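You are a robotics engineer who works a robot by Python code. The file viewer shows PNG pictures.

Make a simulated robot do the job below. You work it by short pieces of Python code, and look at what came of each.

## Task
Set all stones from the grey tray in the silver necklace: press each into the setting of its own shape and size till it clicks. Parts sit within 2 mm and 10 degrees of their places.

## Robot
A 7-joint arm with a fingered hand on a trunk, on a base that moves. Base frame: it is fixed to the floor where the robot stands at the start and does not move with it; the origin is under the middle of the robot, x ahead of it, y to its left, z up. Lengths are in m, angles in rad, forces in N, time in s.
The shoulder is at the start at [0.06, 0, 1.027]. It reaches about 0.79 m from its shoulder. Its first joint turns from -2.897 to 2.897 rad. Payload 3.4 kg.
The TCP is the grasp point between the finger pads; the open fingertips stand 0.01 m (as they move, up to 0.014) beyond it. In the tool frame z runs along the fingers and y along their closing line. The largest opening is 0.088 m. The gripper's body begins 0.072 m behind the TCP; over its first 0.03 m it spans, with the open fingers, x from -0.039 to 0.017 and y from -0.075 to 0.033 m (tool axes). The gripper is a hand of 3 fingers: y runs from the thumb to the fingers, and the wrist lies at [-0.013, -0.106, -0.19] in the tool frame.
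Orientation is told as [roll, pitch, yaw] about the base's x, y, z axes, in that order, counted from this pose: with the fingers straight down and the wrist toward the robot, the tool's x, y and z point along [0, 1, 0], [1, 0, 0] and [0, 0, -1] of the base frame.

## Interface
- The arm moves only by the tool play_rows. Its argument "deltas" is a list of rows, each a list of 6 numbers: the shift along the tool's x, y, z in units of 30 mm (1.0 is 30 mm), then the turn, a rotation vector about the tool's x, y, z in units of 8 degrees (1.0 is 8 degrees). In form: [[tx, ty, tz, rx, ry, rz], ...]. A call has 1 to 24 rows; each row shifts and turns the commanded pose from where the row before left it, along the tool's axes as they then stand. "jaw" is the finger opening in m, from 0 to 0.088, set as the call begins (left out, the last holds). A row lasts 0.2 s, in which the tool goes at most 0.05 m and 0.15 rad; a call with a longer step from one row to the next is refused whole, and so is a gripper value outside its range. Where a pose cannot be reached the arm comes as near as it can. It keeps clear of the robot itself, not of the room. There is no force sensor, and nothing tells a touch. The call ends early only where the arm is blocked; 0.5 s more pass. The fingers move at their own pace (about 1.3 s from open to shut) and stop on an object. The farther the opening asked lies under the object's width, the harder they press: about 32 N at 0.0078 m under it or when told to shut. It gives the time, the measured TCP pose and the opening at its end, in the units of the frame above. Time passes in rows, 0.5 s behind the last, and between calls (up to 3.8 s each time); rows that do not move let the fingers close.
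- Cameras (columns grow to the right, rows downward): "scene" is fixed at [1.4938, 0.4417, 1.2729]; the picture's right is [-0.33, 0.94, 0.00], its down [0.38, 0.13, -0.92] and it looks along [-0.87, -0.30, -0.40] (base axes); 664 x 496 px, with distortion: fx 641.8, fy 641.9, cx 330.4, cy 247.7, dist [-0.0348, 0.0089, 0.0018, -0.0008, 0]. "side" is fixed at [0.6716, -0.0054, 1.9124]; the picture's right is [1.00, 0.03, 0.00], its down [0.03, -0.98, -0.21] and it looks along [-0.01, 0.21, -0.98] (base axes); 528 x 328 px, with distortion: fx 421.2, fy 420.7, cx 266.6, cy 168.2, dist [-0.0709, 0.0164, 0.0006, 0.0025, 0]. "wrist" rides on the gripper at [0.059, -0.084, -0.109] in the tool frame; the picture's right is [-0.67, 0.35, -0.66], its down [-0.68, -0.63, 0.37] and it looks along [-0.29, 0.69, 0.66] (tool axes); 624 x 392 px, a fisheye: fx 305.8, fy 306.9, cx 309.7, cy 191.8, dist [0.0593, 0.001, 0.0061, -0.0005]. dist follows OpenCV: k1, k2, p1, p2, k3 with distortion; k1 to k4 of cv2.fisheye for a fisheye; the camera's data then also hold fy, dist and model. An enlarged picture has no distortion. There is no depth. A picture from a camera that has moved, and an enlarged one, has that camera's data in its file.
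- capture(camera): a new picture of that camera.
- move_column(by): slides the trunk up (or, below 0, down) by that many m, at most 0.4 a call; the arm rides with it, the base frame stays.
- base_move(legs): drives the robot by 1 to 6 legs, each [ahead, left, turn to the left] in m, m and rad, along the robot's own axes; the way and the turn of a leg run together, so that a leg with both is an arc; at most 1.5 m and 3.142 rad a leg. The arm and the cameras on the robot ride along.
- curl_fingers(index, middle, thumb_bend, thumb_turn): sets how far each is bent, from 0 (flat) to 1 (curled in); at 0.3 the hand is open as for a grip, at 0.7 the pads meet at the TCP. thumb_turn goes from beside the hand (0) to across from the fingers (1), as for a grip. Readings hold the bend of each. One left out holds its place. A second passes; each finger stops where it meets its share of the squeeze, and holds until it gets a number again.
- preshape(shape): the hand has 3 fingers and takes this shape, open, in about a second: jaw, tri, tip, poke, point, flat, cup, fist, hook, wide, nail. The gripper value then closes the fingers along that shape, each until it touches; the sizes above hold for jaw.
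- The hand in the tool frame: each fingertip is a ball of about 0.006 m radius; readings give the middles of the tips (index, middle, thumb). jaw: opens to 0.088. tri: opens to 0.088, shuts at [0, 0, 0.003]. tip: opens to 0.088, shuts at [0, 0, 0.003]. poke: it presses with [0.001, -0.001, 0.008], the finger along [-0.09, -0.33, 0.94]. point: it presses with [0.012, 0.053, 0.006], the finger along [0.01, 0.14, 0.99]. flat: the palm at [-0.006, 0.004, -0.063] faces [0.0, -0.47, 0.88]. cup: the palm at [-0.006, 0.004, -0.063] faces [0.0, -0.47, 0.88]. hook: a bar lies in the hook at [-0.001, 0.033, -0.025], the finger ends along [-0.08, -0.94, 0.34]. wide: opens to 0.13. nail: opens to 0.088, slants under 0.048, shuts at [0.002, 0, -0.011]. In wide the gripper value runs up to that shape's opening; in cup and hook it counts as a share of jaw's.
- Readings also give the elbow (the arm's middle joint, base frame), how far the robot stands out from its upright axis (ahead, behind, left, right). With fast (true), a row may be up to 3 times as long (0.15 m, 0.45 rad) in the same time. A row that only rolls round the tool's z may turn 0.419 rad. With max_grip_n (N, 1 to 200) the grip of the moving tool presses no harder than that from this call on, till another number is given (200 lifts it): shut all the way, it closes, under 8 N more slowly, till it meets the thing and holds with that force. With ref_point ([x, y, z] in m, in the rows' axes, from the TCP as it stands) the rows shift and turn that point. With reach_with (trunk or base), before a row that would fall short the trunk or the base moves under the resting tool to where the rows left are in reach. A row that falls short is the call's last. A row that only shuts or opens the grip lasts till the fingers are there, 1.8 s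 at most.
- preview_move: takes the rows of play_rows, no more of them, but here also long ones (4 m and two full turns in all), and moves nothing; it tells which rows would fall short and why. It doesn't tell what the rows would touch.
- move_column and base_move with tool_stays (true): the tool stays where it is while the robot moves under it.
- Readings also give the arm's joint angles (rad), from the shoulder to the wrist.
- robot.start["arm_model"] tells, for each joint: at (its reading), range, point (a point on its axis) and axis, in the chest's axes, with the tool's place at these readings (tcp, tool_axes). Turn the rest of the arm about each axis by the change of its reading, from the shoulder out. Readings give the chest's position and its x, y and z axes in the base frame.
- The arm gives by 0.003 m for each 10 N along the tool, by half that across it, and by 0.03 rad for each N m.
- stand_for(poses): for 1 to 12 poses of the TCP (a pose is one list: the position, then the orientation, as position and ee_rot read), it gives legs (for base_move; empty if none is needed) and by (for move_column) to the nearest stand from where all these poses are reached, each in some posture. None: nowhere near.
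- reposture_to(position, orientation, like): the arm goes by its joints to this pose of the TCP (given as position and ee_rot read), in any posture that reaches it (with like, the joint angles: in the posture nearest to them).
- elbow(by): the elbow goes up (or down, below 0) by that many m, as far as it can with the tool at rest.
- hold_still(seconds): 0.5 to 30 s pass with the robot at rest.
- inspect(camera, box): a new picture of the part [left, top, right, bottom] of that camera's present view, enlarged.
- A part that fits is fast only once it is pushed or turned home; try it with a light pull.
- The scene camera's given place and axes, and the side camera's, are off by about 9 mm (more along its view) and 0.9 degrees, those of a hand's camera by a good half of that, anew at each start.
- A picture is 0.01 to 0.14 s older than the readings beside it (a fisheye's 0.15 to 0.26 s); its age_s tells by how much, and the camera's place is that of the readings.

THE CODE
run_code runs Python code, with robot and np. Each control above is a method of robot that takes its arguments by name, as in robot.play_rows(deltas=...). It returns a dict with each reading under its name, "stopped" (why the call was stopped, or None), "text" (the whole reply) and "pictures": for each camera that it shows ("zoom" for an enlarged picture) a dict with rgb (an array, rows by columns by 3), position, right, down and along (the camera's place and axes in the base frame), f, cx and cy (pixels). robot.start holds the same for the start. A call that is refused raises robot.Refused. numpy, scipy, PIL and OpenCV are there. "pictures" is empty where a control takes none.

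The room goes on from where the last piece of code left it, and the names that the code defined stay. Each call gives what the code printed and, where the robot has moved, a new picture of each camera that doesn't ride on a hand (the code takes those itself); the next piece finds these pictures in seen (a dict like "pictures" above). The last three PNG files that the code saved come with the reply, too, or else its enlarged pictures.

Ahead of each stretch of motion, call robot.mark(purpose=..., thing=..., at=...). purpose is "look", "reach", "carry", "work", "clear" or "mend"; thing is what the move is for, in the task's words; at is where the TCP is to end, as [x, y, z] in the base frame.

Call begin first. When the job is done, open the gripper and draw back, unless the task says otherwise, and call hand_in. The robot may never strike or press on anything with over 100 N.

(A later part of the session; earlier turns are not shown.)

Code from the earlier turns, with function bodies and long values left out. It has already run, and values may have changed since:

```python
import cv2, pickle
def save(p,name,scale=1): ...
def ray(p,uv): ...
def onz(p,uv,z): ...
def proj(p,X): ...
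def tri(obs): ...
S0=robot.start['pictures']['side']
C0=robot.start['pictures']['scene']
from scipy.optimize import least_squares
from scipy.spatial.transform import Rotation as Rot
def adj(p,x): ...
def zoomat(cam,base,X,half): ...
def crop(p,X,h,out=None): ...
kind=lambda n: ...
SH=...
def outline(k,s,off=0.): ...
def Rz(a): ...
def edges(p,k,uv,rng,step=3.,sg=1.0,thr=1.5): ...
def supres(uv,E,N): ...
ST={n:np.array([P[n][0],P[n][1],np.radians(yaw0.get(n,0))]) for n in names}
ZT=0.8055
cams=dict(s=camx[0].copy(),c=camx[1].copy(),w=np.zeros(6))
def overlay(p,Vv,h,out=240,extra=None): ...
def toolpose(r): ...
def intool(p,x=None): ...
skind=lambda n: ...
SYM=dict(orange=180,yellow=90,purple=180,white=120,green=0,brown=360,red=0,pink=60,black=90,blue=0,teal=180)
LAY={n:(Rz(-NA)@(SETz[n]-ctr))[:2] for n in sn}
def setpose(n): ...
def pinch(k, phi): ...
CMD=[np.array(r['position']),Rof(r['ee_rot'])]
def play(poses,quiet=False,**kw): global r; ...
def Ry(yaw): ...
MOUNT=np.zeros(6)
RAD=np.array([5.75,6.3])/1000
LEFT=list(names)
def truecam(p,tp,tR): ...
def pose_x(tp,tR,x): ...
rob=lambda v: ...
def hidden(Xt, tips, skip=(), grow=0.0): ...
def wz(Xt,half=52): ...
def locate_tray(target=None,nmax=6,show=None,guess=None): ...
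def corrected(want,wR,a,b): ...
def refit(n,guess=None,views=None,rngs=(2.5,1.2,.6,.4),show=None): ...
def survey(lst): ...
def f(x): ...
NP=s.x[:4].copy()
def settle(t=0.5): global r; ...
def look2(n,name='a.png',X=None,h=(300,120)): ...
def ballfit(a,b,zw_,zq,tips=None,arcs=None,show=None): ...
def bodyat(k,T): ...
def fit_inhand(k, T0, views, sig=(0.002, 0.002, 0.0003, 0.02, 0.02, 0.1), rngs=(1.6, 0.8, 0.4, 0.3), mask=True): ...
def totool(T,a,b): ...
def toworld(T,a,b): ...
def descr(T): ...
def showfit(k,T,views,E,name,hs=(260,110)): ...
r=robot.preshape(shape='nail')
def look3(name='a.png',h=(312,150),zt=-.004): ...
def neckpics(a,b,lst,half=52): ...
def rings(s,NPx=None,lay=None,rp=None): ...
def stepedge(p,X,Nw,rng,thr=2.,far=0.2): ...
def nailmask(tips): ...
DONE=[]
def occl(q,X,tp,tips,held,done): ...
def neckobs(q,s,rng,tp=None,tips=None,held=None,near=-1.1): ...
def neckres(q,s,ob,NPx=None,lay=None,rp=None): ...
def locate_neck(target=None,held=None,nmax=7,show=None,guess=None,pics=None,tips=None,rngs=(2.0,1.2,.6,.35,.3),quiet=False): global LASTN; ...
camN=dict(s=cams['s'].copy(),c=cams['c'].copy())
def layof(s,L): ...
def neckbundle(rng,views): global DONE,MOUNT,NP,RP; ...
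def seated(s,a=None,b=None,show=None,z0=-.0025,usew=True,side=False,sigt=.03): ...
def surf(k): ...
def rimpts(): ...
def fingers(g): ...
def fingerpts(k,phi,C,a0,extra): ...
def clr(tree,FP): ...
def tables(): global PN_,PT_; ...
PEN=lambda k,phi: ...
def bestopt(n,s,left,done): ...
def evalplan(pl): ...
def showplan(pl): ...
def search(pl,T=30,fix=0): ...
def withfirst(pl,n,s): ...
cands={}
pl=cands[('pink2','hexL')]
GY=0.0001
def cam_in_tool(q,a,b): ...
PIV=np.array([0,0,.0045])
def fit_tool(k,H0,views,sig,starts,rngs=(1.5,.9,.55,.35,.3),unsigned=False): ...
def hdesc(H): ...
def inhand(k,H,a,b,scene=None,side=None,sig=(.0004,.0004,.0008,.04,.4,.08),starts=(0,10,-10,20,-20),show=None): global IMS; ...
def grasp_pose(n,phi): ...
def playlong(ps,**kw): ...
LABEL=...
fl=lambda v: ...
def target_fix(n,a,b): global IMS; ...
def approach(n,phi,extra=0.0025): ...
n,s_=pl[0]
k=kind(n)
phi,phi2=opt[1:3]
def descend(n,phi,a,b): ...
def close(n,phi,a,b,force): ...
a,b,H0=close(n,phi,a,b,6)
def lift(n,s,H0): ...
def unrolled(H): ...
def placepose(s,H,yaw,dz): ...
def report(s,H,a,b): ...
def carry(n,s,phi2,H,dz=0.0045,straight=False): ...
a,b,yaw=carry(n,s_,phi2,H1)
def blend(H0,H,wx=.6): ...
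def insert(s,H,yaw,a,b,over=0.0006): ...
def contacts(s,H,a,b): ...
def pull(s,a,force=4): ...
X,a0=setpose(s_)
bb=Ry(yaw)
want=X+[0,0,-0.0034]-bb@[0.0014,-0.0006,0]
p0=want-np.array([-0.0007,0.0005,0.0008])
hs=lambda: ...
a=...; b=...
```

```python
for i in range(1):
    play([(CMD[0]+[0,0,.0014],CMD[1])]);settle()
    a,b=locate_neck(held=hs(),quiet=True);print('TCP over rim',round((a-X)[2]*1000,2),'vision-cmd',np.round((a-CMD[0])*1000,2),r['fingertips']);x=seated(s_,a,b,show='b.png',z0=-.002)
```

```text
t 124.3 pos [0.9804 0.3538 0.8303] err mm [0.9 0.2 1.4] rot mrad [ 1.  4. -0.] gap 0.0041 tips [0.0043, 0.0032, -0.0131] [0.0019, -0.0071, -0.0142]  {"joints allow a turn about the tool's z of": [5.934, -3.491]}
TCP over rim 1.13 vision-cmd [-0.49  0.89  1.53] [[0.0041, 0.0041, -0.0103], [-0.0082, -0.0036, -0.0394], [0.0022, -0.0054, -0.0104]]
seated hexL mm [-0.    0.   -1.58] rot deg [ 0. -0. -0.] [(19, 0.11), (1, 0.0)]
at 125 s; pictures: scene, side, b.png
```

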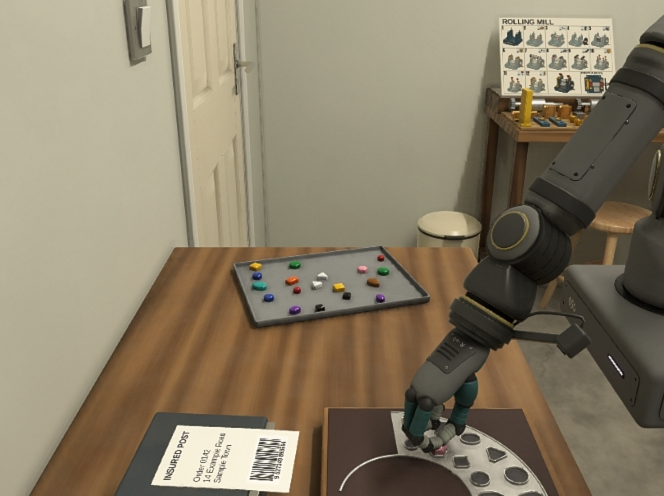

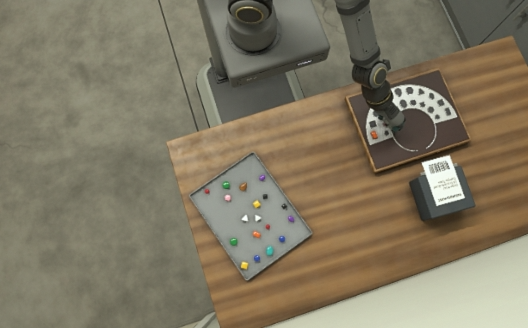

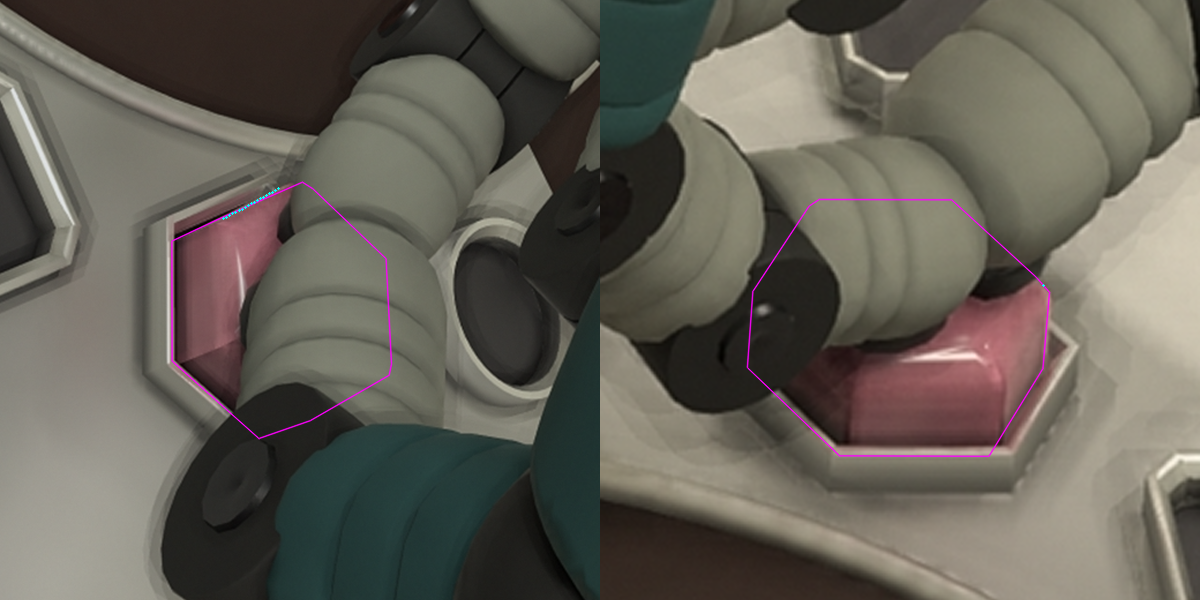

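```python
DONE.append('hexL')
FLAT=('orange','yellow','black','pink')
def gripspec(k,phi):
    # (stone centre x in the tool frame, TCP height over the floor, pivot x)
    if k in FLAT and not(k=='yellow' and phi%90): return -0.0014,-0.0012,-0.0012
    if k=='white': return 0.0,-0.0013,-0.0012
    if k=='yellow': return 0.0025,-0.002,0.0017
    s=SH[k];R=s[0]/2 if len(s)==1 else ((s[0]/2)**2/(s[1]/2) if phi%180 else (s[1]/2)**2/(s[0]/2))
    R=min(R,12)
    return 0.0019+0.07*R/1000,-0.0022,None
def grasp_pose(n,phi):
    k=kind(n);c,wd=pinch(k,phi);wR=Ry(np.degrees(ST[n][2])+phi);gx,gz,_=gripspec(k,phi)
    return np.r_[ST[n][:2]+Rz(ST[n][2])[:2,:2]@c,ZT+gz]-wR@[gx,GY,0],wR,wd
GY=-0.0002
def pivot_of(k,phi,H0):
    gx,gz,xp=gripspec(k,phi);c=H0[0]+H0[1]@np.r_[pinch(k,phi)[0],0]
    return np.array([xp if xp is not None else c[0]-(gx-0.0019),c[1],-0.0063])
PVT=None
def fit_tool(k,H0,views,sig,starts,rngs=(1.5,.9,.55,.35,.3),pv=None):
    sig=np.array(sig,float);tips=np.array(r['fingertips']);pv=H0[0]+H0[1]@PIV if pv is None else pv
    if not SYM[k]: sig[5]=1e-4
    def T(x):
        R=Rot.from_rotvec([x[3],0,0]).as_matrix()@Rot.from_rotvec([0,x[4],0]).as_matrix()@Rz(x[5]);return pv+x[:3]+R@(H0[0]-pv),R@H0[1]
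    best=None
    for st in starts:
        x=np.r_[0,0,0,0,-np.radians(st),0]
        for rng in rngs:
            E=[]
            for j,q in enumerate(views):
                Vv=bodyat(k,T(x));ppm=q['f']/((Vv.mean(0)-q['position'])@q['along'])/1000
                e,nn=edges(q,k,proj(q,Vv),max(2,rng*ppm),step=3,sg=1.3,thr=1.)
                if len(e):
                    d=ray(q,e);ok=np.ones(len(e),bool)
                    if j==0: ok&=~hidden(q['position']+d*np.linalg.norm(Vv.mean(0)-q['position']),tips,skip=(0,1,2,6),grow=-.0014)
                    for i in((0,) if j==0 else (0,2)):
                        v=tips[i]-q['position'];ok&=np.linalg.norm(v-d*(d@v)[:,None],axis=1)>RAD[i//2]+.0005
                    e,nn=e[ok],nn[ok]
                E.append((e,nn,ppm))
            f=lambda x:np.concatenate([rob(supres(proj(q,bodyat(k,T(x))),e,nn)/ppm/(rng/3))*.35 for q,(e,nn,ppm) in zip(views,E)]+[x/sig])
            x=least_squares(f,x,x_scale=[1e-3]*3+[.05]*3,max_nfev=15).x
        rs=[supres(proj(q,bodyat(k,T(x))),e,nn)/ppm for q,(e,nn,ppm) in zip(views,E)]
        sc=sum(np.exp(-(v/.1)**2).sum() for v in rs)-((x/sig)**2).sum()
        if best is None or sc>best[0]: best=(sc,x,E,[(len(v),round(float(np.median(np.abs(v))),2) if len(v) else None) for v in rs])
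    return T(best[1]),best
def inhand(k,H,a,b,scene=None,side=None,sig=(.0004,.0004,.0005,.04,.4,.08),starts=(0,8,-8,16,-16,24,32),show=None):
    vw=[intool(wz(H[0]+[0,0,-.004]),MOUNT)];X=toworld(H,a,b)[0]+[0,0,.004];hs=[260]
    if scene is not None:
        u=proj(adj(C0,scene),X)[0]
        if 15<u[0]<649 and 10<u[1]<486: vw.append(cam_in_tool(adj(zoomat('scene',adj(C0,scene),X,(55,41)),scene),a,b));hs.append(3850*0.02/np.linalg.norm(X-C0['position']))
    if side is not None: vw.append(cam_in_tool(adj(zoomat('side',adj(S0,side),X,(44,27)),side),a,b));hs.append(45)
    Hn,(sc,x,E,rs)=fit_tool(k,H,vw,sig,starts,pv=PVT);print('in hand:',hdesc(Hn),'pivot shift',np.round(x[:3]*1000,2),rs,round(sc))
    global IMS;IMS=showfit(k,Hn,[(q,None) for q in vw],E,show,hs)
    return Hn
def rollof(H): return float(np.arcsin(H[1][0,2]))
def rolled(H,d):
    R=Rot.from_rotvec([0,-d,0]).as_matrix();return PVT+R@(H[0]-PVT),R@H[1]
def unrolled(H):
    G=rolled(H,-rollof(H));p=G[0]+G[1]@np.array([0,0,.003]);z=G[1][:,2];ax=np.cross(z,[0,0,-1.]);R=Rot.from_rotvec(ax).as_matrix()@G[1]
    return p-R@np.array([0,0,.003]),R
def hinge(s,H,yaw):
    # tool positions while the stone swings level about its low edge; last one is home
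    k=skind(s);want,wR=placepose(s,H,yaw,-0.0021);Hu=unrolled(H);o=outline(k,SH[k]);B=np.c_[o,np.zeros(len(o))]@Hu[1].T+Hu[0];ro=rollof(H)
    e=B[np.argmax(B[:,0]*np.sign(ro or 1))];out=[]
    for f in(1,.66,.33,0):
        R=Rot.from_rotvec([0,-ro*f,0]).as_matrix();e2=PVT+R@(e-PVT);d=e-e2;d[0]*=.85;out.append(want+wR@d)
    return out,wR
tables();pl=[p for p in pl if p[0] in LEFT]
for f_ in(('blue1','blueL'),('red2','redL'),('green1','greenL'),('green2','greenL'),('black1','blackL')):
    cands[f_]=search(withfirst(pl,*f_),7,1);c,o=evalplan(cands[f_]);print(f_,round(c,1),np.round(o[0],2),round(min(min(v[7],v[8]) for v in o),2))
```

```text
('blue1', 'blueL') 48.7 [  0.31 285.   300.    -5.17  30.03   0.46   0.33   2.57  99.  ] 1.03
('red2', 'redL') 48.7 [  0.31 285.   300.    -5.16  30.03   0.43   0.35  44.84  99.  ] 1.03
('green1', 'greenL') 51.6 [  0.95 255.   300.   -35.17  30.03   0.32   0.31   3.02  99.  ] 0.7
('green2', 'greenL') 51.6 [  0.31 285.   300.    -5.16  30.03   0.48   0.31   9.32  99.  ] 0.7
('black1', 'blackL') 48.7 [  0.99 270.   270.   -13.5    0.03   0.35   0.35  18.25  99.  ] 1.03
at 125 s; pictures: none, as the robot has not moved
```

```python
pl=cands[('blue1','blueL')]
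OFFT=np.array([0.0006,0.0007,0.0002])
def nextjob():
    global n,s_,k,phi,phi2
    n,s_=[p for p in pl if p[0] in LEFT][0];k=kind(n);opt=bestopt(n,s_,set(LEFT)-{n},set(DONE));phi,phi2=opt[1:3];print(n,s_,np.round(opt,2))
def pick(force=6):
    global a,b,H0,PVT
    a,b,st,sc=approach(n,phi);ims=[IMS[0]]
    if sc<35 or np.abs(st-ST[n])[:2].max()>0.0015: save(ims[0],'b.png');print('TARGET NOT AS EXPECTED');return False
    ST[n]=st
    a,b=descend(n,phi,a,b)
    st,sc,_=target_fix(n,a,b)
    if sc<30 or np.abs(st-ST[n])[:2].max()>0.002: save(np.hstack([ims[0],IMS[0]]),'b.png');print('TARGET NOT AS EXPECTED');return False
    ST[n]=st
    a,b,H0=close(n,phi,a,b,force);PVT=pivot_of(k,phi,H0);save(np.hstack([ims[0],IMS[0]]),'b.png')
    return True
nextjob()
if pick():
    LEFT.remove(n);a,b=lift(n,s_,H0)
    Hw=inhand(k,H0,a,b)
    H1=inhand(k,H0,a,b,scene=cams['c'],sig=(.001,.001,.001,.1,.4,.08),show='a.png')
```

```text
blue1 blueL [  0.31 285.   300.    -5.17  30.03   0.46   0.33   2.57  99.  ]
14 rows; every row is in reach
t 128.5 pos [0.7046 0.0407 0.811 ] err mm [-0.   1.6  0.1] rot mrad [-1.  4.  4.] gap 0.0182 tips [0.0019, 0.0149, -0.0099] [0.0021, -0.0158, -0.0111]  {"joints allow a turn about the tool's z of": [1.745, -1.222]}
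tray fix: vision-reading mm [ 0.07 -0.8   0.06] mrad [-2.   2.3 -0.7] vision-cmd [0.14 0.79 0.27] [-3.   6.2  3.3] {'red2': 0.06, 'purple2': 0.04, 'orange2': 0.05, 'blue1': 0.03}
target blue1 shift mm/deg [ 0.06 -0.    0.  ] [(145, 0.02)] 126
to go [ 0.46 -0.09 -8.57]
t 130.2 pos [0.7061 0.0397 0.8003] err mm [ 0.9  0.7 -2. ] rot mrad [-1.  0. -2.] gap 0.0182 tips [0.0019, 0.0149, -0.0099] [0.0021, -0.0158, -0.0111]  {"joints allow a turn about the tool's z of": [1.745, -1.222]}
tray fix: vision-reading mm [-0.65  0.31  2.03] mrad [-2.1  3.2 -0.7] vision-cmd [0.29 0.89 0.02] [-3.6  3.6 -2.4] {'red2': 0.06, 'purple2': 0.05, 'orange2': 0.04, 'blue1': 0.03}
to go [-0.15 -0.1   0.26] in tool [-0.17  0.05 -0.26]
target blue1 shift mm/deg [0.02 0.05 0.  ] [(157, 0.04)] 124
t 131.7 pos [0.7061 0.0396 0.8008] err mm [ 0.9  0.6 -1.5] rot mrad [-3. -0. -2.] gap 0.0116 tips [0.0021, 0.0101, -0.0113] [0.0023, -0.013, -0.0115]  {"joints allow a turn about the tool's z of": [1.745, -1.222]}
0.0111 [[0.0021, 0.0101, -0.0113], [-0.0082, -0.0037, -0.045], [0.0023, -0.0138, -0.0127]]
tray fix: vision-reading mm [-0.98 -0.72  0.49] mrad [-1.6  2.3 -0.5] vision-cmd [0.37 0.86 0.87] [-5.1  2.2 -2.2] {'red2': 0.05, 'purple2': 0.06, 'orange2': 0.04}
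TCP height -1.6
target blue1 shift mm/deg [ 0.41  1.36 -0.  ] [(122, 0.02)] 98
pivot mm [ 3.   -1.44 -6.1 ] base z -1.60 roll 0.2 pitch 0.2 yaw 75.3
t 133.1 pos [0.7061 0.0403 0.8163] err mm [ 0.9  1.3 -1. ] rot mrad [-1.  0. -2.] gap 0.0111 tips [0.0021, 0.0101, -0.0113] [0.0023, -0.0138, -0.0127]  {"joints allow a turn about the tool's z of": [1.745, -1.222]}
0.0111
tray fix: vision-reading mm [-0.75 -0.31  0.6 ] mrad [-1.1  3.1 -0.4] vision-cmd [ 0.29  0.87 -0.11] [-2.6  3.5 -2.1] {'red2': 0.05, 'purple2': 0.05, 'orange2': 0.03}
in hand: pivot mm [ 3.14 -1.39 -6.12] base z -1.63 roll 3.0 pitch 1.6 yaw 75.4 pivot shift [ 0.14  0.06 -0.05] [(124, 0.03)] 100
in hand: pivot mm [ 3.24 -1.57 -6.36] base z -1.87 roll 2.4 pitch 2.2 yaw 75.4 pivot shift [ 0.24 -0.12 -0.29] [(124, 0.02), (51, 0.06)] 137
at 134 s; pictures: scene, side, b.png, a.png
```

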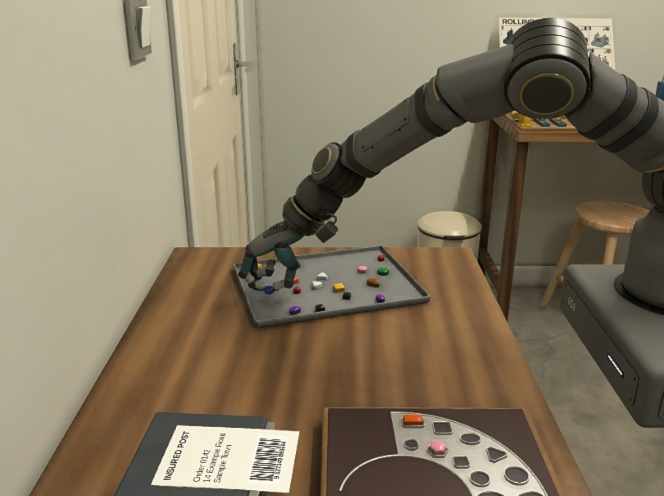

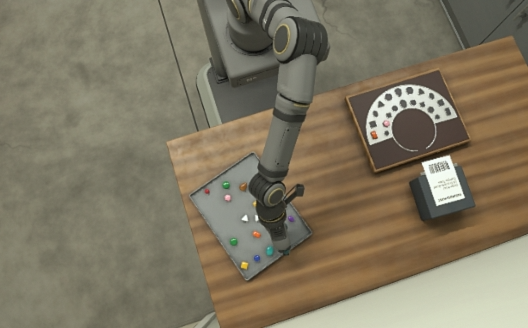

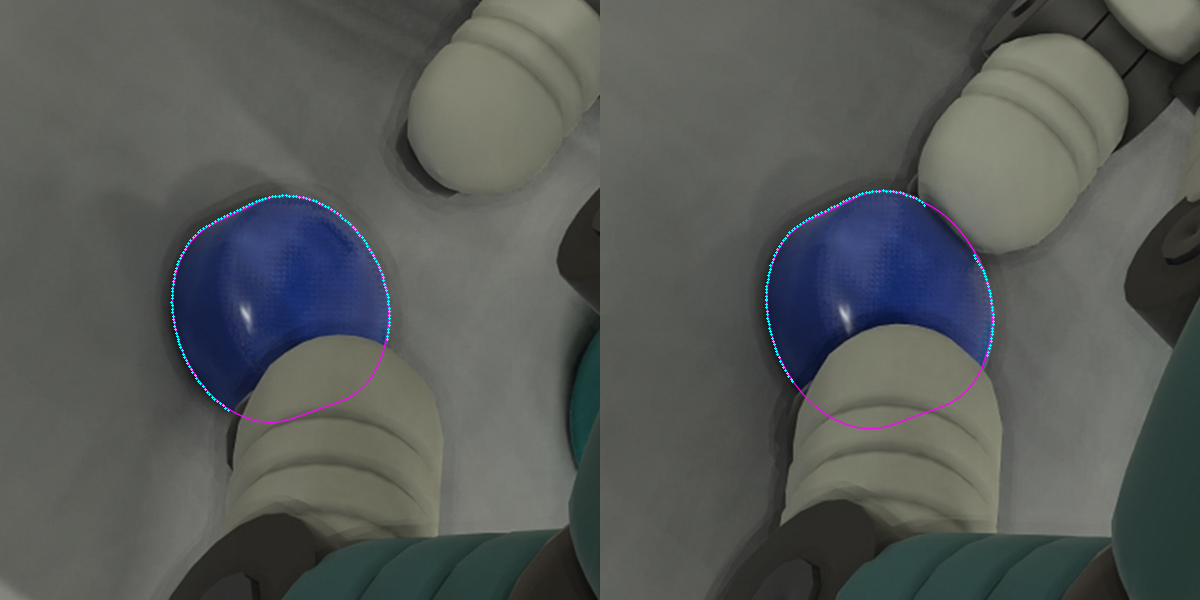

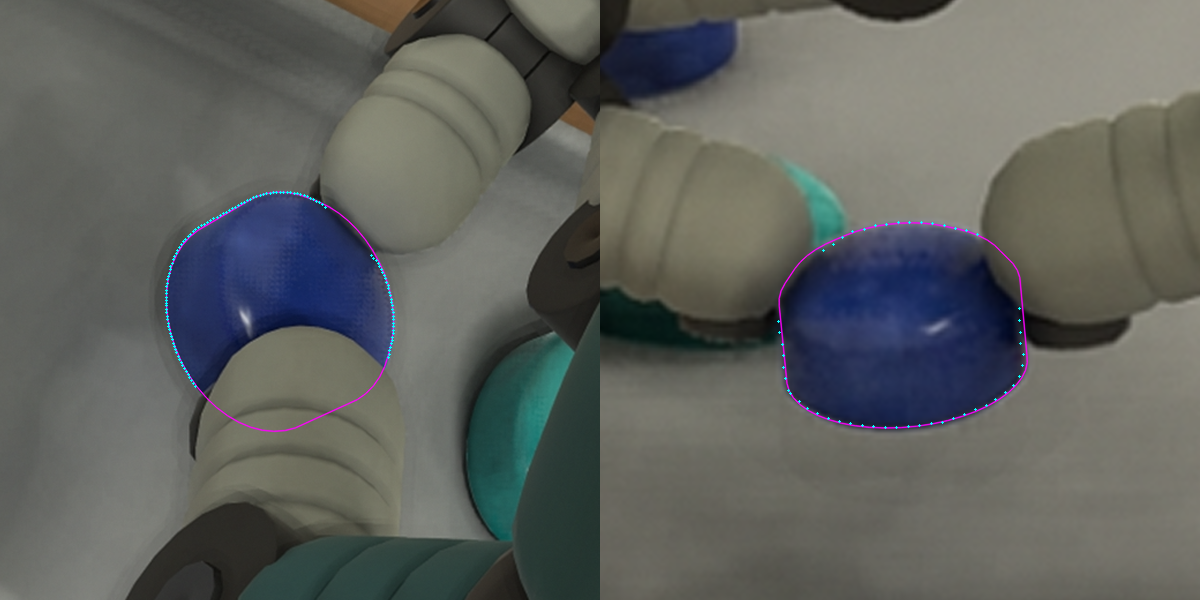

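```python
OFFN=np.array([-0.0006,0.0009,0.0008])
a,b,yaw=carry(n,s_,phi2,H1)
Hw=inhand(k,H0,a,b);report(s_,Hw,a,b)
H2=inhand(k,H0,a,b,scene=camN['c'],sig=(.001,.001,.001,.1,.4,.08),show='a.png');report(s_,H2,a,b);
```

```text
15 rows; every row is in reach
t 137.3 pos [1.0044 0.3987 0.8309] err mm [ 0.3  2.2 -0.2] rot mrad [-2.  3. -0.] gap 0.008 tips [0.0019, 0.01, -0.0094] [0.0024, -0.0128, -0.0115]  {"joints allow a turn about the tool's z of": [0.0, 0.0]}
neck fix: vision-reading mm [-1.24 -0.79  0.76] mrad [-2.8  0.   1.2] vision-cmd [-0.9   1.55  0.42] [-4.5  2.7  0.8] {'blueL': (28, 0.08), 'teal': (170, 0.03), 'greenL': (169, 0.02), 'triL': (99, 0.03), 'drop': (179, 0.06), 'blueR': (134, 0.05), 'ovalL': (130, 0.06)}
gap 0.008 joints [-1.189, 0.415, -0.438, 2.15, 1.077, -0.019, -0.768]
in hand: pivot mm [ 3.67 -1.3  -6.11] base z -2.11 roll -27.2 pitch 0.2 yaw 73.6 pivot shift [0.63 0.14 0.27] [(53, 0.07)] 24
stone vs blueL (tool x,y; height) mm [ 0.51 -0.32  3.27] yaw 0
in hand: pivot mm [ 4.68 -0.95 -4.51] base z -0.03 roll 3.2 pitch 4.3 yaw 75.6 pivot shift [1.69 0.51 1.56] [(110, 0.03), (50, 0.04)] 118
stone vs blueL (tool x,y; height) mm [ 1.84 -0.08  2.34] yaw 0
at 138 s; pictures: scene, side, a.png
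```

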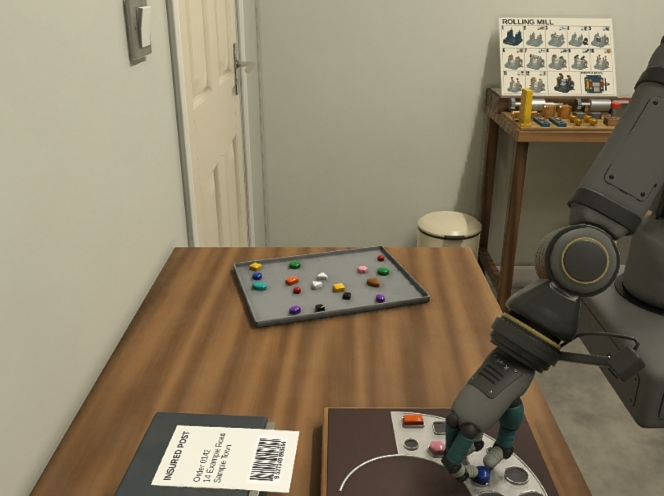

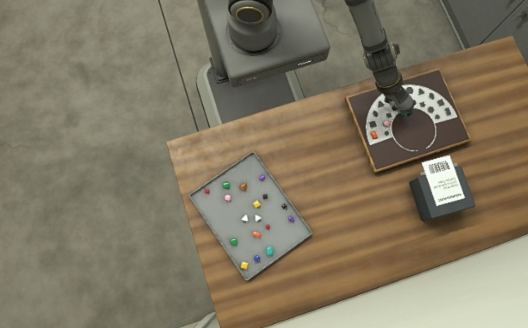

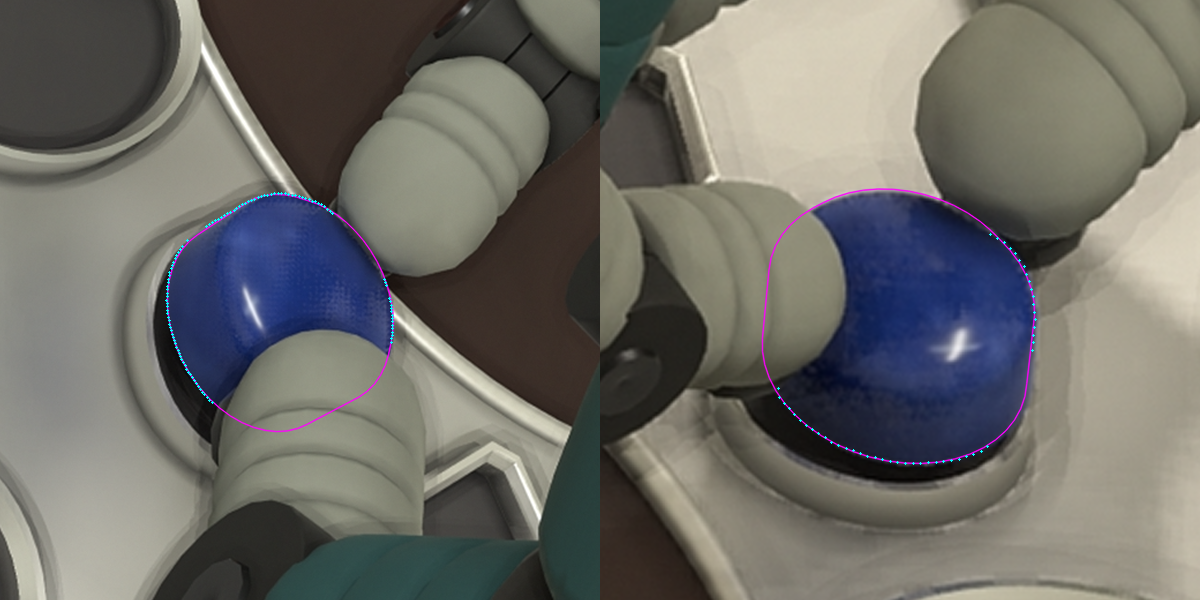

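```python
PVT=H2[0]+H2[1]@PIV+[-.0005,0,0]
def insert(s,H,yaw,a,b,press=0.0012,**kw):
    path,wR=hinge(s,H,yaw);tp_,tR_=corrected(path[0],wR,a,b);off=tp_-path[0];dz=CMD[0][2]-tp_[2]
    robot.mark(purpose='work',thing='press the '+LABEL[skind(s)]+' into its setting',at=fl(path[-1]))
    ps=[tp_+[0,0,dz-.0002]]+[tp_+[0,0,z] for z in np.linspace(dz-.001,0,max(2,int(dz/.0018)+1))]
    if path[0][2]-path[-1][2]>0.0012: ps+=[p+off for p in path[1:]]
    else: ps+=[path[-1]+off]
    ps+=[ps[-1]-[0,0,press]]
    play([(p,tR_) for p in ps],**kw);settle()
    X,a0=setpose(s);a,b=locate_neck(held=(skind(s),totool((X-[0,0,.0021],Rz(a0)),*toolpose(r))));print('TCP over rim',round((a-X)[2]*1000,2),'err in tool',np.round(b.T@(a-path[-1])*1000,2),r['finger_gap'])
    return a,b
a,b=insert(s_,H2,yaw,a,b,press=0.002)
x=seated(s_,a,b,show='a.png',z0=-.002)
```

```text
t 139.5 pos [1.0028 0.3975 0.8271] err mm [-0.2  2.4  2.3] rot mrad [ 4. -0.  0.] gap 0.0088 tips [0.003, 0.0102, -0.0096] [0.0024, -0.0128, -0.0115]  {"joints allow a turn about the tool's z of": [0.0, 0.0]}
neck fix: vision-reading mm [-0.89 -0.88 -0.17] mrad [-3.3 -1.5  0.9] vision-cmd [-0.98  1.56  1.75] [ 1.6 -0.   1.2] {'blueL': (11, 0.16), 'teal': (173, 0.04), 'greenL': (155, 0.03), 'triL': (87, 0.03), 'drop': (177, 0.06), 'ovalL': (132, 0.05), 'blueR': (134, 0.04)}
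TCP over rim -2.81 err in tool [-0.05 -0.07  0.67] 0.0099
seated blueL mm [ 0.17  0.11 -2.07] rot deg [ 0.2  0.2 -0.1] [(50, 0.03), (15, 0.07)]
at 140 s; pictures: scene, side, a.png
```

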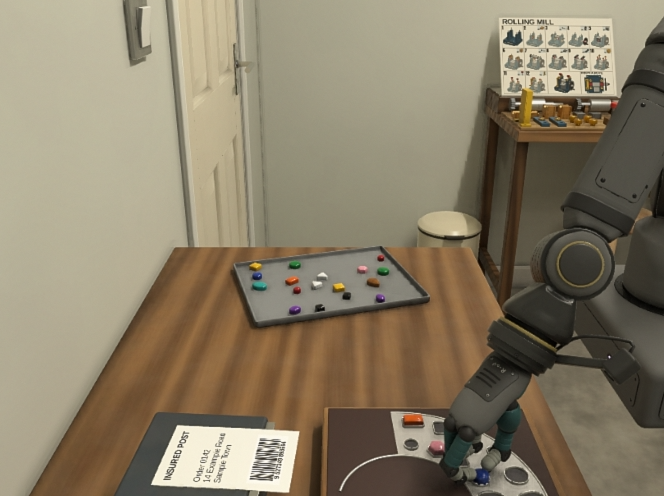

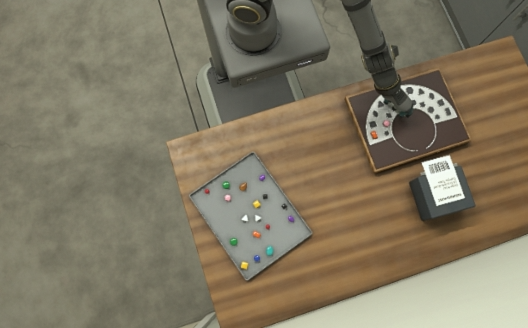

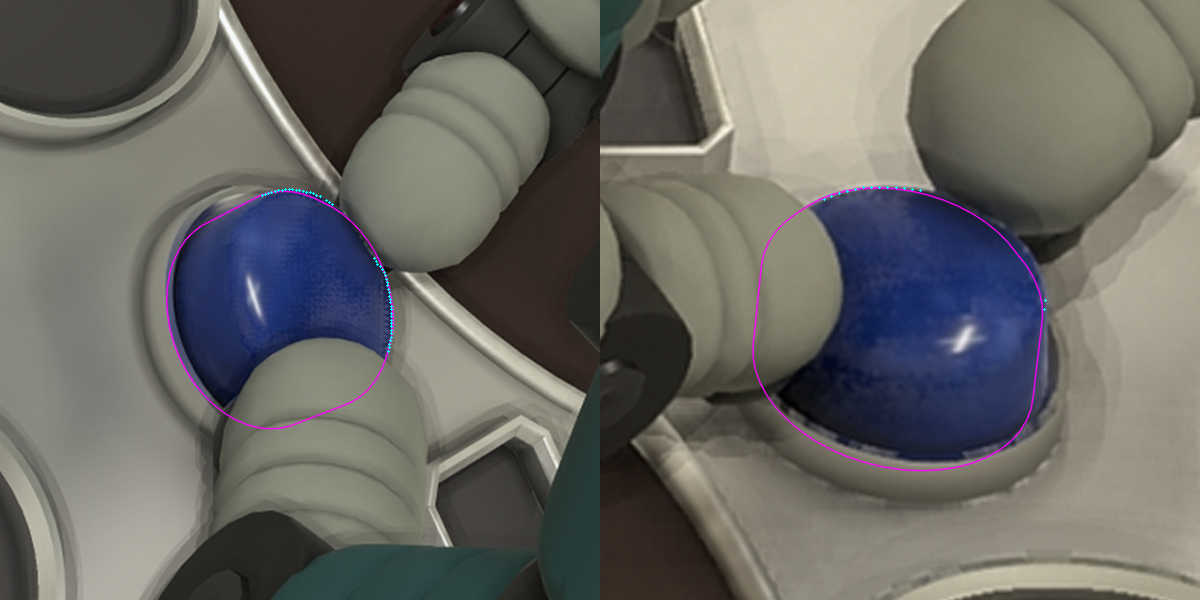

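```python
X,a0=setpose(s_)
def sz(): return adj(zoomat('scene',adj(C0,camN['c']),X,(55,41)),camN['c'])
zA=sz()
def pull(s,a,b,force=None,jaw=0.0035):
    X,a0=setpose(s);pre=max(0,(a-CMD[0])[2]-0.0006);p0=CMD[0].copy()
    end=p0+(X+[0,0,.0027]-b@[0.0019,-0.0004,0])-a+[0,0,pre];top=end[2]-p0[2]
    robot.mark(purpose='work',thing='light pull on the '+LABEL[skind(s)],at=fl(end))
    zs_=[pre]+list(np.linspace(pre+.0013,top,3))
    ps=[p0+[0,0,z] for z in zs_]+[end]
    play([(p,CMD[1]) for p in ps],jaw=jaw,**(dict(max_grip_n=force) if force else {}));settle()
    a,b=locate_neck(held=(skind(s),totool((X-[0,0,.0021],Rz(a0)),*toolpose(r))));print('TCP over rim',round((a-X)[2]*1000,2),'gap',r['finger_gap'],r['fingertips'])
    return a,b
def toppress(s,a,b,depth=0.0045):
    X,a0=setpose(s);p0=CMD[0]+(X-b@[0.0019,-0.0004,0]-a)*[1,1,0];dz=a[2]-X[2]-0.0012
    robot.mark(purpose='work',thing='press the '+LABEL[skind(s)]+' till it clicks',at=fl(p0-[0,0,dz]))
    play([(p0-[0,0,z],CMD[1]) for z in(dz*.7,dz+depth*.35,dz+depth*.75,dz+depth)])
    print('press yield mm',round((r['position'][2]-CMD[0][2])*1000,1),r['fingertips'])
a,b=pull(s_,a,b);zB=sz()
toppress(s_,a,b);zC=sz()
save(np.hstack([overlay(z,bodyat(k,(X-[0,0,.0021],Rz(a0))),75,450) for z in(zA,zB,zC)]),'a.png')
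def shift(z1,z2,box):
    u=proj(z1,X)[0].astype(int);f=lambda z:z['rgb'][u[1]+box[1]:u[1]+box[3],u[0]+box[0]:u[0]+box[2]].astype(np.float32).mean(2)
    M=np.eye(2,3,dtype=np.float32);cc,M=cv2.findTransformECC(f(z1),f(z2),M,cv2.MOTION_TRANSLATION);return round(cc,2),M[:,2]
print(shift(zA,zB,(0,5,30,30)),shift(zB,zC,(0,5,30,30)))
```

```text
t 141.9 pos [1.0044 0.3988 0.8312] err mm [ 0.1  1.2 -0.2] rot mrad [3. 3. 0.] gap 0.009 tips [0.0017, 0.0094, -0.0101] [0.0015, -0.0128, -0.0106]  {"joints allow a turn about the tool's z of": [0.0, 0.0]}
neck fix: vision-reading mm [-0.8   0.46  0.62] mrad [-2.5 -1.2  0.8] vision-cmd [-0.74  1.54  0.39] [0.9 1.6 1.2] {'blueL': (1, 0.24), 'teal': (171, 0.03), 'greenL': (170, 0.03), 'triL': (98, 0.02), 'drop': (178, 0.04), 'blueR': (134, 0.04), 'ovalL': (130, 0.06)}
TCP over rim 2.48 gap 0.009 [[0.0017, 0.0094, -0.0101], [-0.0077, -0.0033, -0.0454], [0.0015, -0.0128, -0.0106]]
t 143.5 pos [1.0041 0.3989 0.8268] err mm [-0.   1.3  1.2] rot mrad [ 4. -1. -2.] gap 0.0091 tips [0.0017, 0.0094, -0.0101] [0.0015, -0.0128, -0.0106]  {"joints allow a turn about the tool's z of": [0.0, 0.0]}
press yield mm 1.2 [[0.0017, 0.0094, -0.0101], [-0.0077, -0.0033, -0.0454], [0.0015, -0.0128, -0.0106]]
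Traceback (most recent call last):
  File "code75", line 25, in <module>
    print(shift(zA,zB,(0,5,30,30)),shift(zB,zC,(0,5,30,30)))
          ~~~~~^^^^^^^^^^^^^^^^^^^
  File "code75", line 24, in shift
    M=np.eye(2,3,dtype=np.float32);cc,M=cv2.findTransformECC(f(z1),f(z2),M,cv2.MOTION_TRANSLATION);return round(cc,2),M[:,2]
                                        ~~~~~~~~~~~~~~~~~~~~^^^^^^^^^^^^^^^^^^^^^^^^^^^^^^^^^^^^^^
cv2.error: OpenCV(4.12.0) /io/opencv/modules/video/src/ecc.cpp:589: error: (-7:Iterations do not converge) The algorithm stopped before its convergence. The correlation is going to be minimized. Images may be uncorrelated or non-overlapped in function 'findTransformECC'
at 143 s; pictures: scene, side, a.png
```

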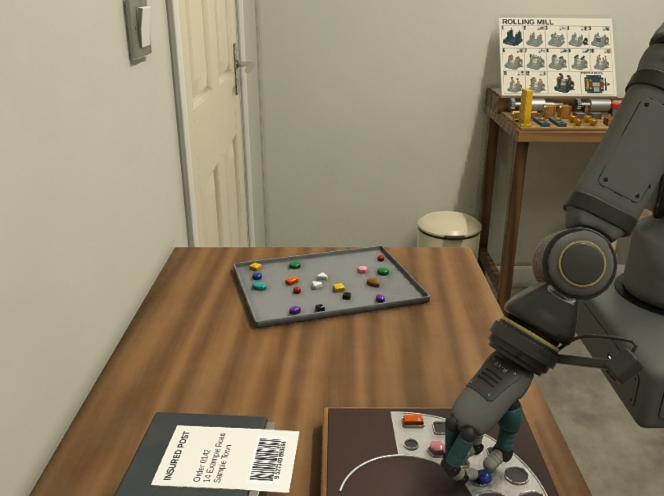

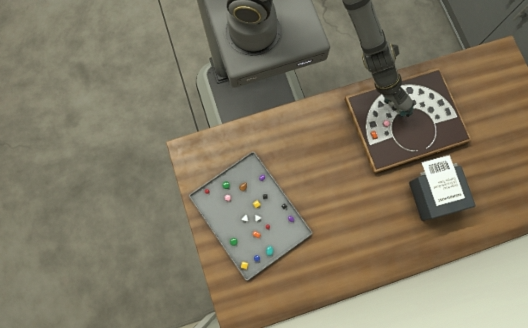

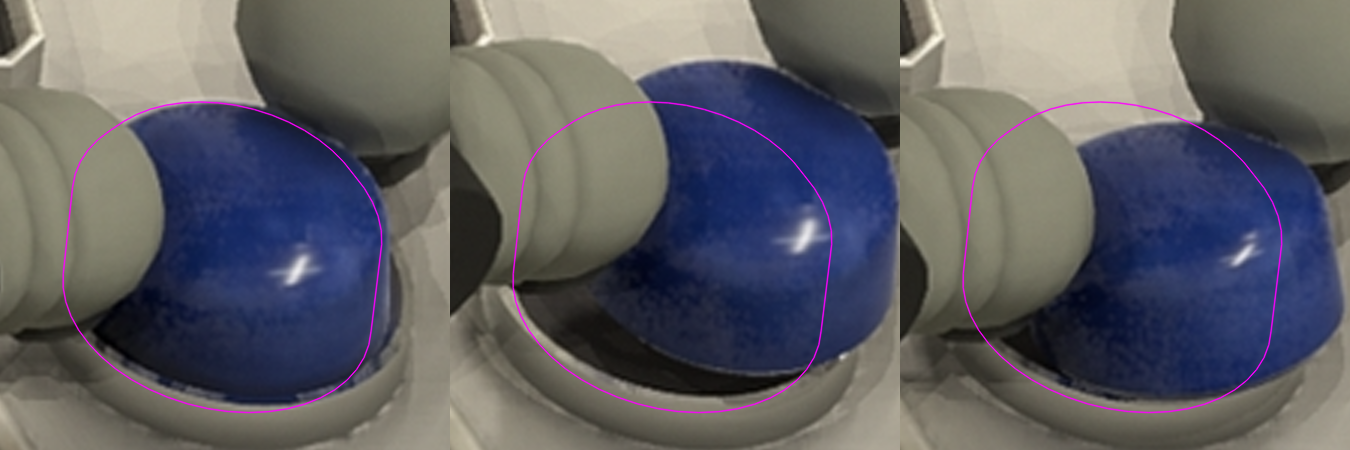

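```python
settle()
a,b=locate_neck(held=(k,H2))
H3=inhand(k,H2,a,b,scene=camN['c'],sig=(.001,.001,.0015,.1,.4,.08),starts=(0,-8,-16,-24,8),show='a.png');report(s_,H3,a,b);contacts(s_,H3,a,b);print(r['finger_gap'],r['fingertips'])
```

```text
neck fix: vision-reading mm [-1.04 -0.68  0.97] mrad [-3.2  0.7  1.2] vision-cmd [-1.15  0.6   2.02] [ 1.2 -0.   0.5] {'teal': (171, 0.03), 'greenL': (158, 0.03), 'triL': (92, 0.02), 'drop': (181, 0.07), 'blueR': (134, 0.04), 'ovalL': (132, 0.05)}
in hand: pivot mm [ 5.62 -1.   -5.89] base z -1.66 roll -19.8 pitch 2.1 yaw 75.6 pivot shift [ 0.98 -0.04 -1.18] [(134, 0.02), (44, 0.04)] 143
stone vs blueL (tool x,y; height) mm [ 3.11 -0.35 -0.81] yaw 0
[11.41  1.38  2.51] outside by 3.67
[11.27 -2.66  2.62] outside by 3.77
[ 9.25 -6.11  2.03] outside by 3.28
[ 5.89 -8.05  0.89] outside by 2.17
[ 2.09 -7.95 -0.48] outside by 0.42
[-1.13 -5.85 -1.72] outside by -1.83
[-2.91 -2.31 -2.5 ] outside by -4.09
[-2.77  1.73 -2.61] outside by -4.54
[-0.75  5.18 -2.02] outside by -2.57
[ 2.61  7.12 -0.88] outside by -0.21
[6.41 7.02 0.49] outside by 1.72
[9.63 4.92 1.73] outside by 3.02
0.0094 [[0.0026, 0.0104, -0.011], [-0.0074, -0.0021, -0.0463], [0.0015, -0.0128, -0.0106]]
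at 144 s; pictures: scene, side, a.png
```

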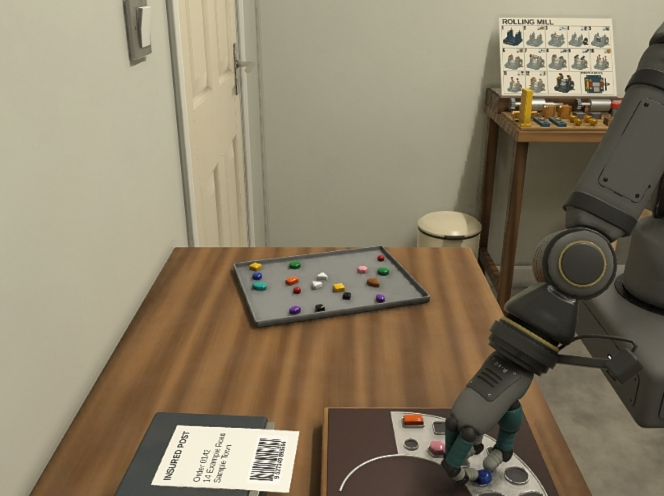

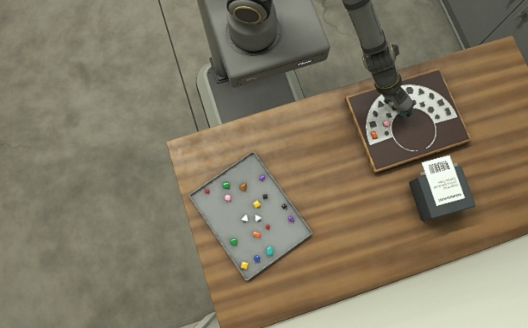

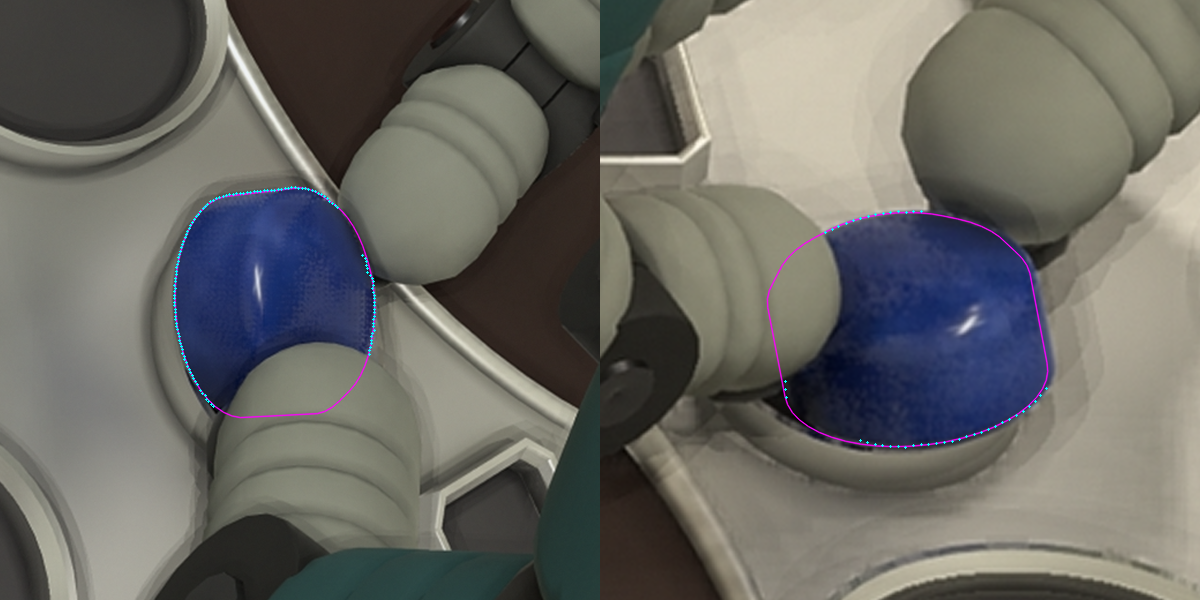

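```python
free=np.array([-0.00085,0.00155,0.0004])
P3=H3[0]+H3[1]@PIV
want=X+b@[-0.0012,0,0]+[0,0,0.0044]-b@P3
p1=want-free;p0=CMD[0].copy()
robot.mark(purpose='mend',thing='blue round stone (tilted on its rim)',at=fl(want))
play([(np.r_[p0[:2]+(p1-p0)[:2]*f,p0[2]+(p1-p0)[2]*g],CMD[1]) for f,g in((.15,.7),(.45,1),(.8,1),(1,1))]);settle()
a,b=locate_neck(held=(k,H3))
PVT=P3
H4=inhand(k,H3,a,b,scene=camN['c'],sig=(.001,.001,.0015,.1,.4,.08),starts=(0,-8,8,16,24),show='a.png');report(s_,H4,a,b);contacts(s_,H4,a,b);print(r['finger_gap'],r['fingertips'])
```

```text
t 145.4 pos [1.0013 0.3951 0.8271] err mm [-0.2  1.6 -0.3] rot mrad [ 4. -0. -1.] gap 0.0045 tips [0.0032, 0.0061, -0.0108] [0.0022, -0.0078, -0.0121]  {"joints allow a turn about the tool's z of": [0.0, 0.0]}
neck fix: vision-reading mm [-0.78 -0.69  0.63] mrad [-2.4  1.   2. ] vision-cmd [-0.81  0.82  0.63] [1.2 0.9 1.4] {'blueL': (42, 0.08), 'teal': (148, 0.03), 'triL': (117, 0.03), 'greenL': (159, 0.03), 'ovalL': (132, 0.04), 'drop': (163, 0.08), 'blueR': (134, 0.03)}
in hand: pivot mm [ 6.63 -1.41 -4.86] base z -0.37 roll 4.0 pitch 2.6 yaw 76.4 pivot shift [ 1.01 -0.42  1.03] [(0, None), (23, 0.05)] 13
stone vs blueL (tool x,y; height) mm [-0.63  0.   -0.83] yaw 0
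[ 6.55  1.7  -1.5 ] outside by -1.03
[ 6.46 -2.34 -1.31] outside by -0.91
[ 4.38 -5.78 -1.01] outside by -0.55
[ 0.84 -7.72 -0.67] outside by -0.03
[-3.19 -7.62 -0.39] outside by 0.45
[-6.64 -5.52 -0.25] outside by 0.84
[-8.58 -1.97 -0.28] outside by 1.01
[-8.5   2.06 -0.47] outside by 0.94
[-6.41  5.51 -0.77] outside by 0.66
[-2.87  7.45 -1.11] outside by 0.18
[ 1.16  7.35 -1.38] outside by -0.36
[ 4.61  5.25 -1.53] outside by -0.81
0.0049 [[0.0034, 0.0082, -0.0106], [-0.0073, -0.0037, -0.0409], [0.0017, -0.0081, -0.0121]]
at 146 s; pictures: scene, side, a.png
```

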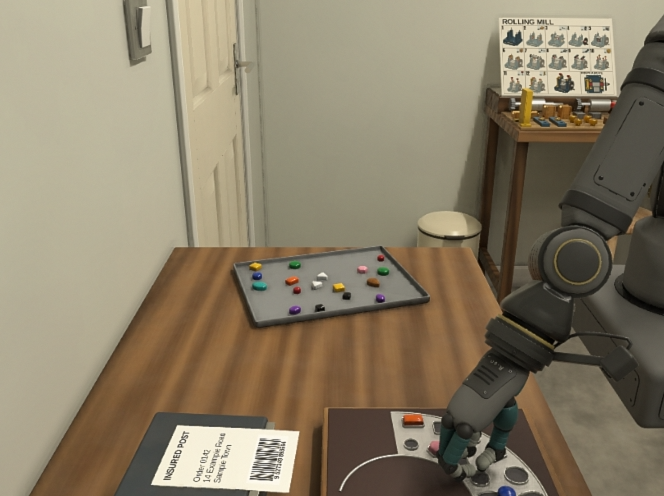

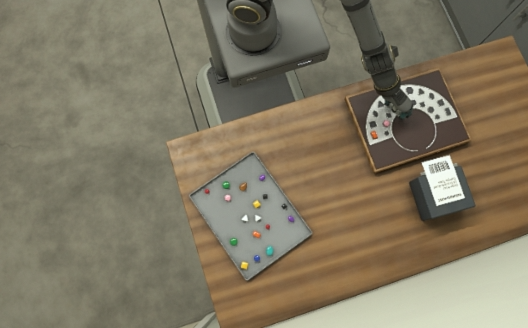

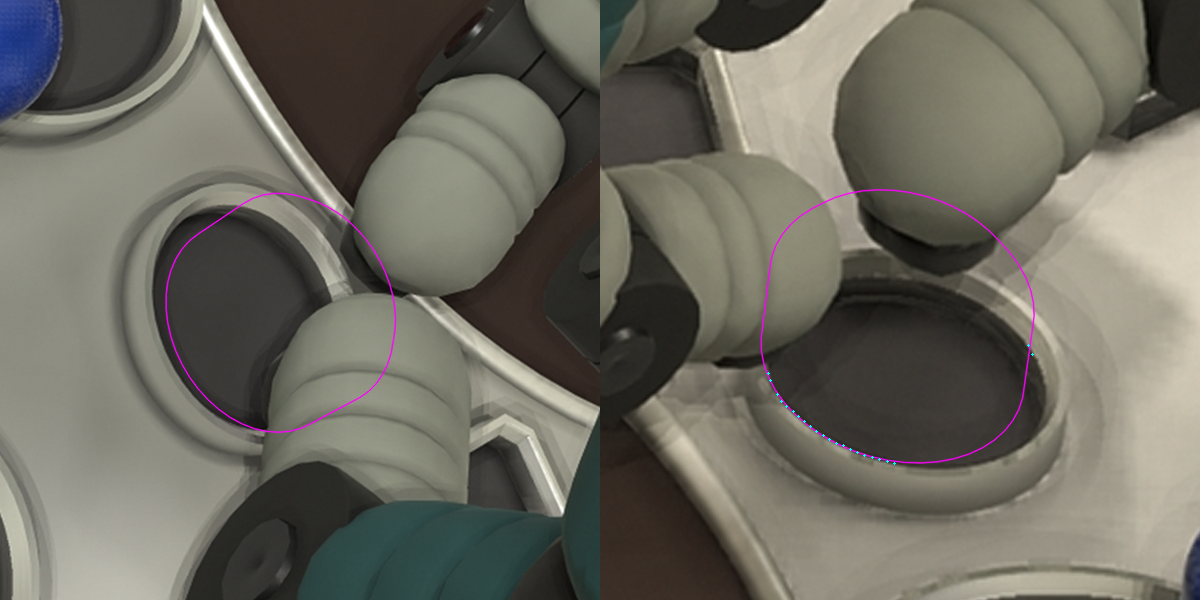

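```python
Xt=setpose('teal')[0]
g=onz(adj(C0,camN['c']),[507,491],Xt[2]+.003)[0];print(g,Rz(-NP[3])@(g-Xt))
v1=truecam(wz((g-a)@b,60),a,b);v2=adj(zoomat('scene',adj(C0,camN['c']),g,(55,41)),camN['c']);v3=adj(zoomat('side',adj(S0,camN['s']),g,(44,27)),camN['s'])
save(np.hstack([crop(v1,g,300,500),crop(v2,g,120,500),crop(v3,g,60,500)]),'a.png')
```

```text
[1.0164 0.4269 0.8323] [-0.0068  0.0152  0.003 ]
at 146 s; pictures: a.png
```

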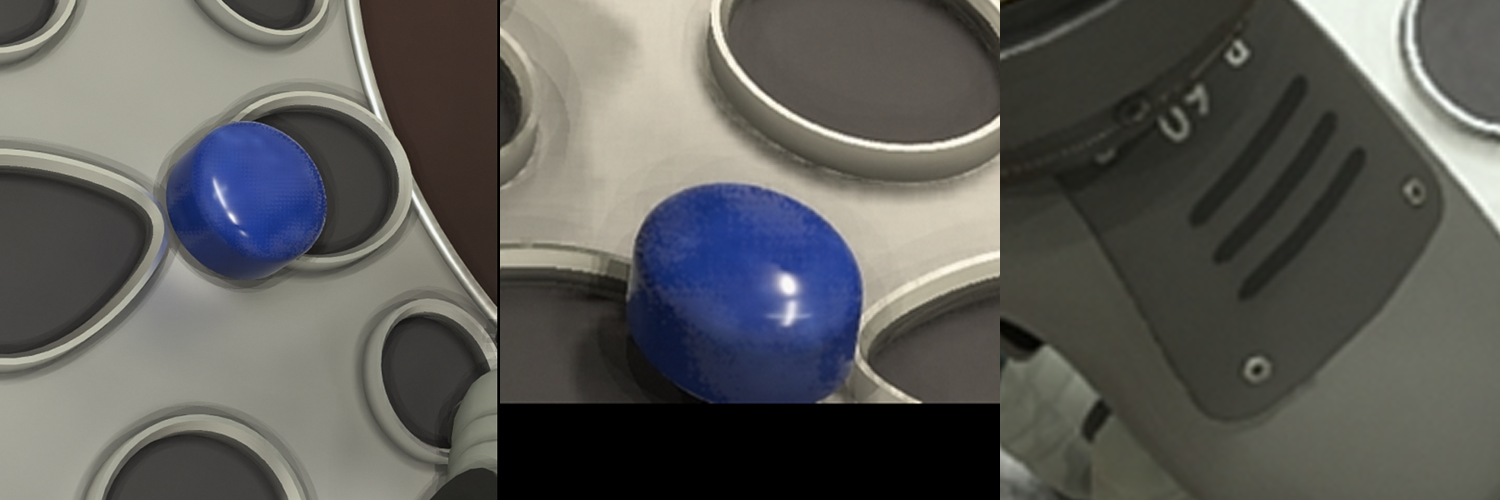

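```python
g=tri([(v1,proj(v1,g)[0]+np.array([-3,-49])*1.2),(v2,proj(v2,g)[0]+np.array([-3,48])*.48)]);print(g);g=g[0]
def fit_free(k,g,views,tilts):
    best=None
    for t in tilts:
        R=Rot.from_rotvec(np.radians(t)).as_matrix();T,x,rs,E=fit_inhand(k,(g-R@[0,0,.004],R),[(v,None) for v in views],sig=(.003,.003,.003,.4,.4,.3),rngs=(2,1.4,.9,.5,.3,.3))
        sc=sum(np.exp(-(supres(proj(q,bodyat(k,T)),e,nn)/ppm/.1)**2).sum() for q,(e,nn,ppm) in zip(views,E))
        if best is None or sc>best[0]: best=(sc,T,rs,E)
    return best
sc,TB,rs,E=fit_free(k,g,[v1,v2],[(0,0,0),(-12,0,0),(12,0,0),(0,12,0),(0,-12,0)]);print(sc,rs)
print('base in necklace frame',(Rz(-NP[3])@(TB[0]-NP[:3]))*1000,'axis',Rz(-NP[3])@TB[1][:,2])
showfit(k,TB,[(v1,None),(v2,None)],E,'a.png',(200,90));
print({s:np.round(LAY[s]*1000,1) for s in('teal','drop','blueL','greenL')})
```

```text
(array([1.0217, 0.4271, 0.8329]), [9.167654759625753e-05, 9.167654759633653e-05])
229.774750706094 [(195, 0.02), (92, 0.03)]
base in necklace frame [-1.5997 71.7924  0.649 ] axis [-0.0118 -0.0056  0.9999]
{'teal': array([ 0. , 58.4]), 'drop': array([-0. , 93.3]), 'blueL': array([-27.2,  53.3]), 'greenL': array([-31.4,  88.7])}
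at 146 s; pictures: a.png
```

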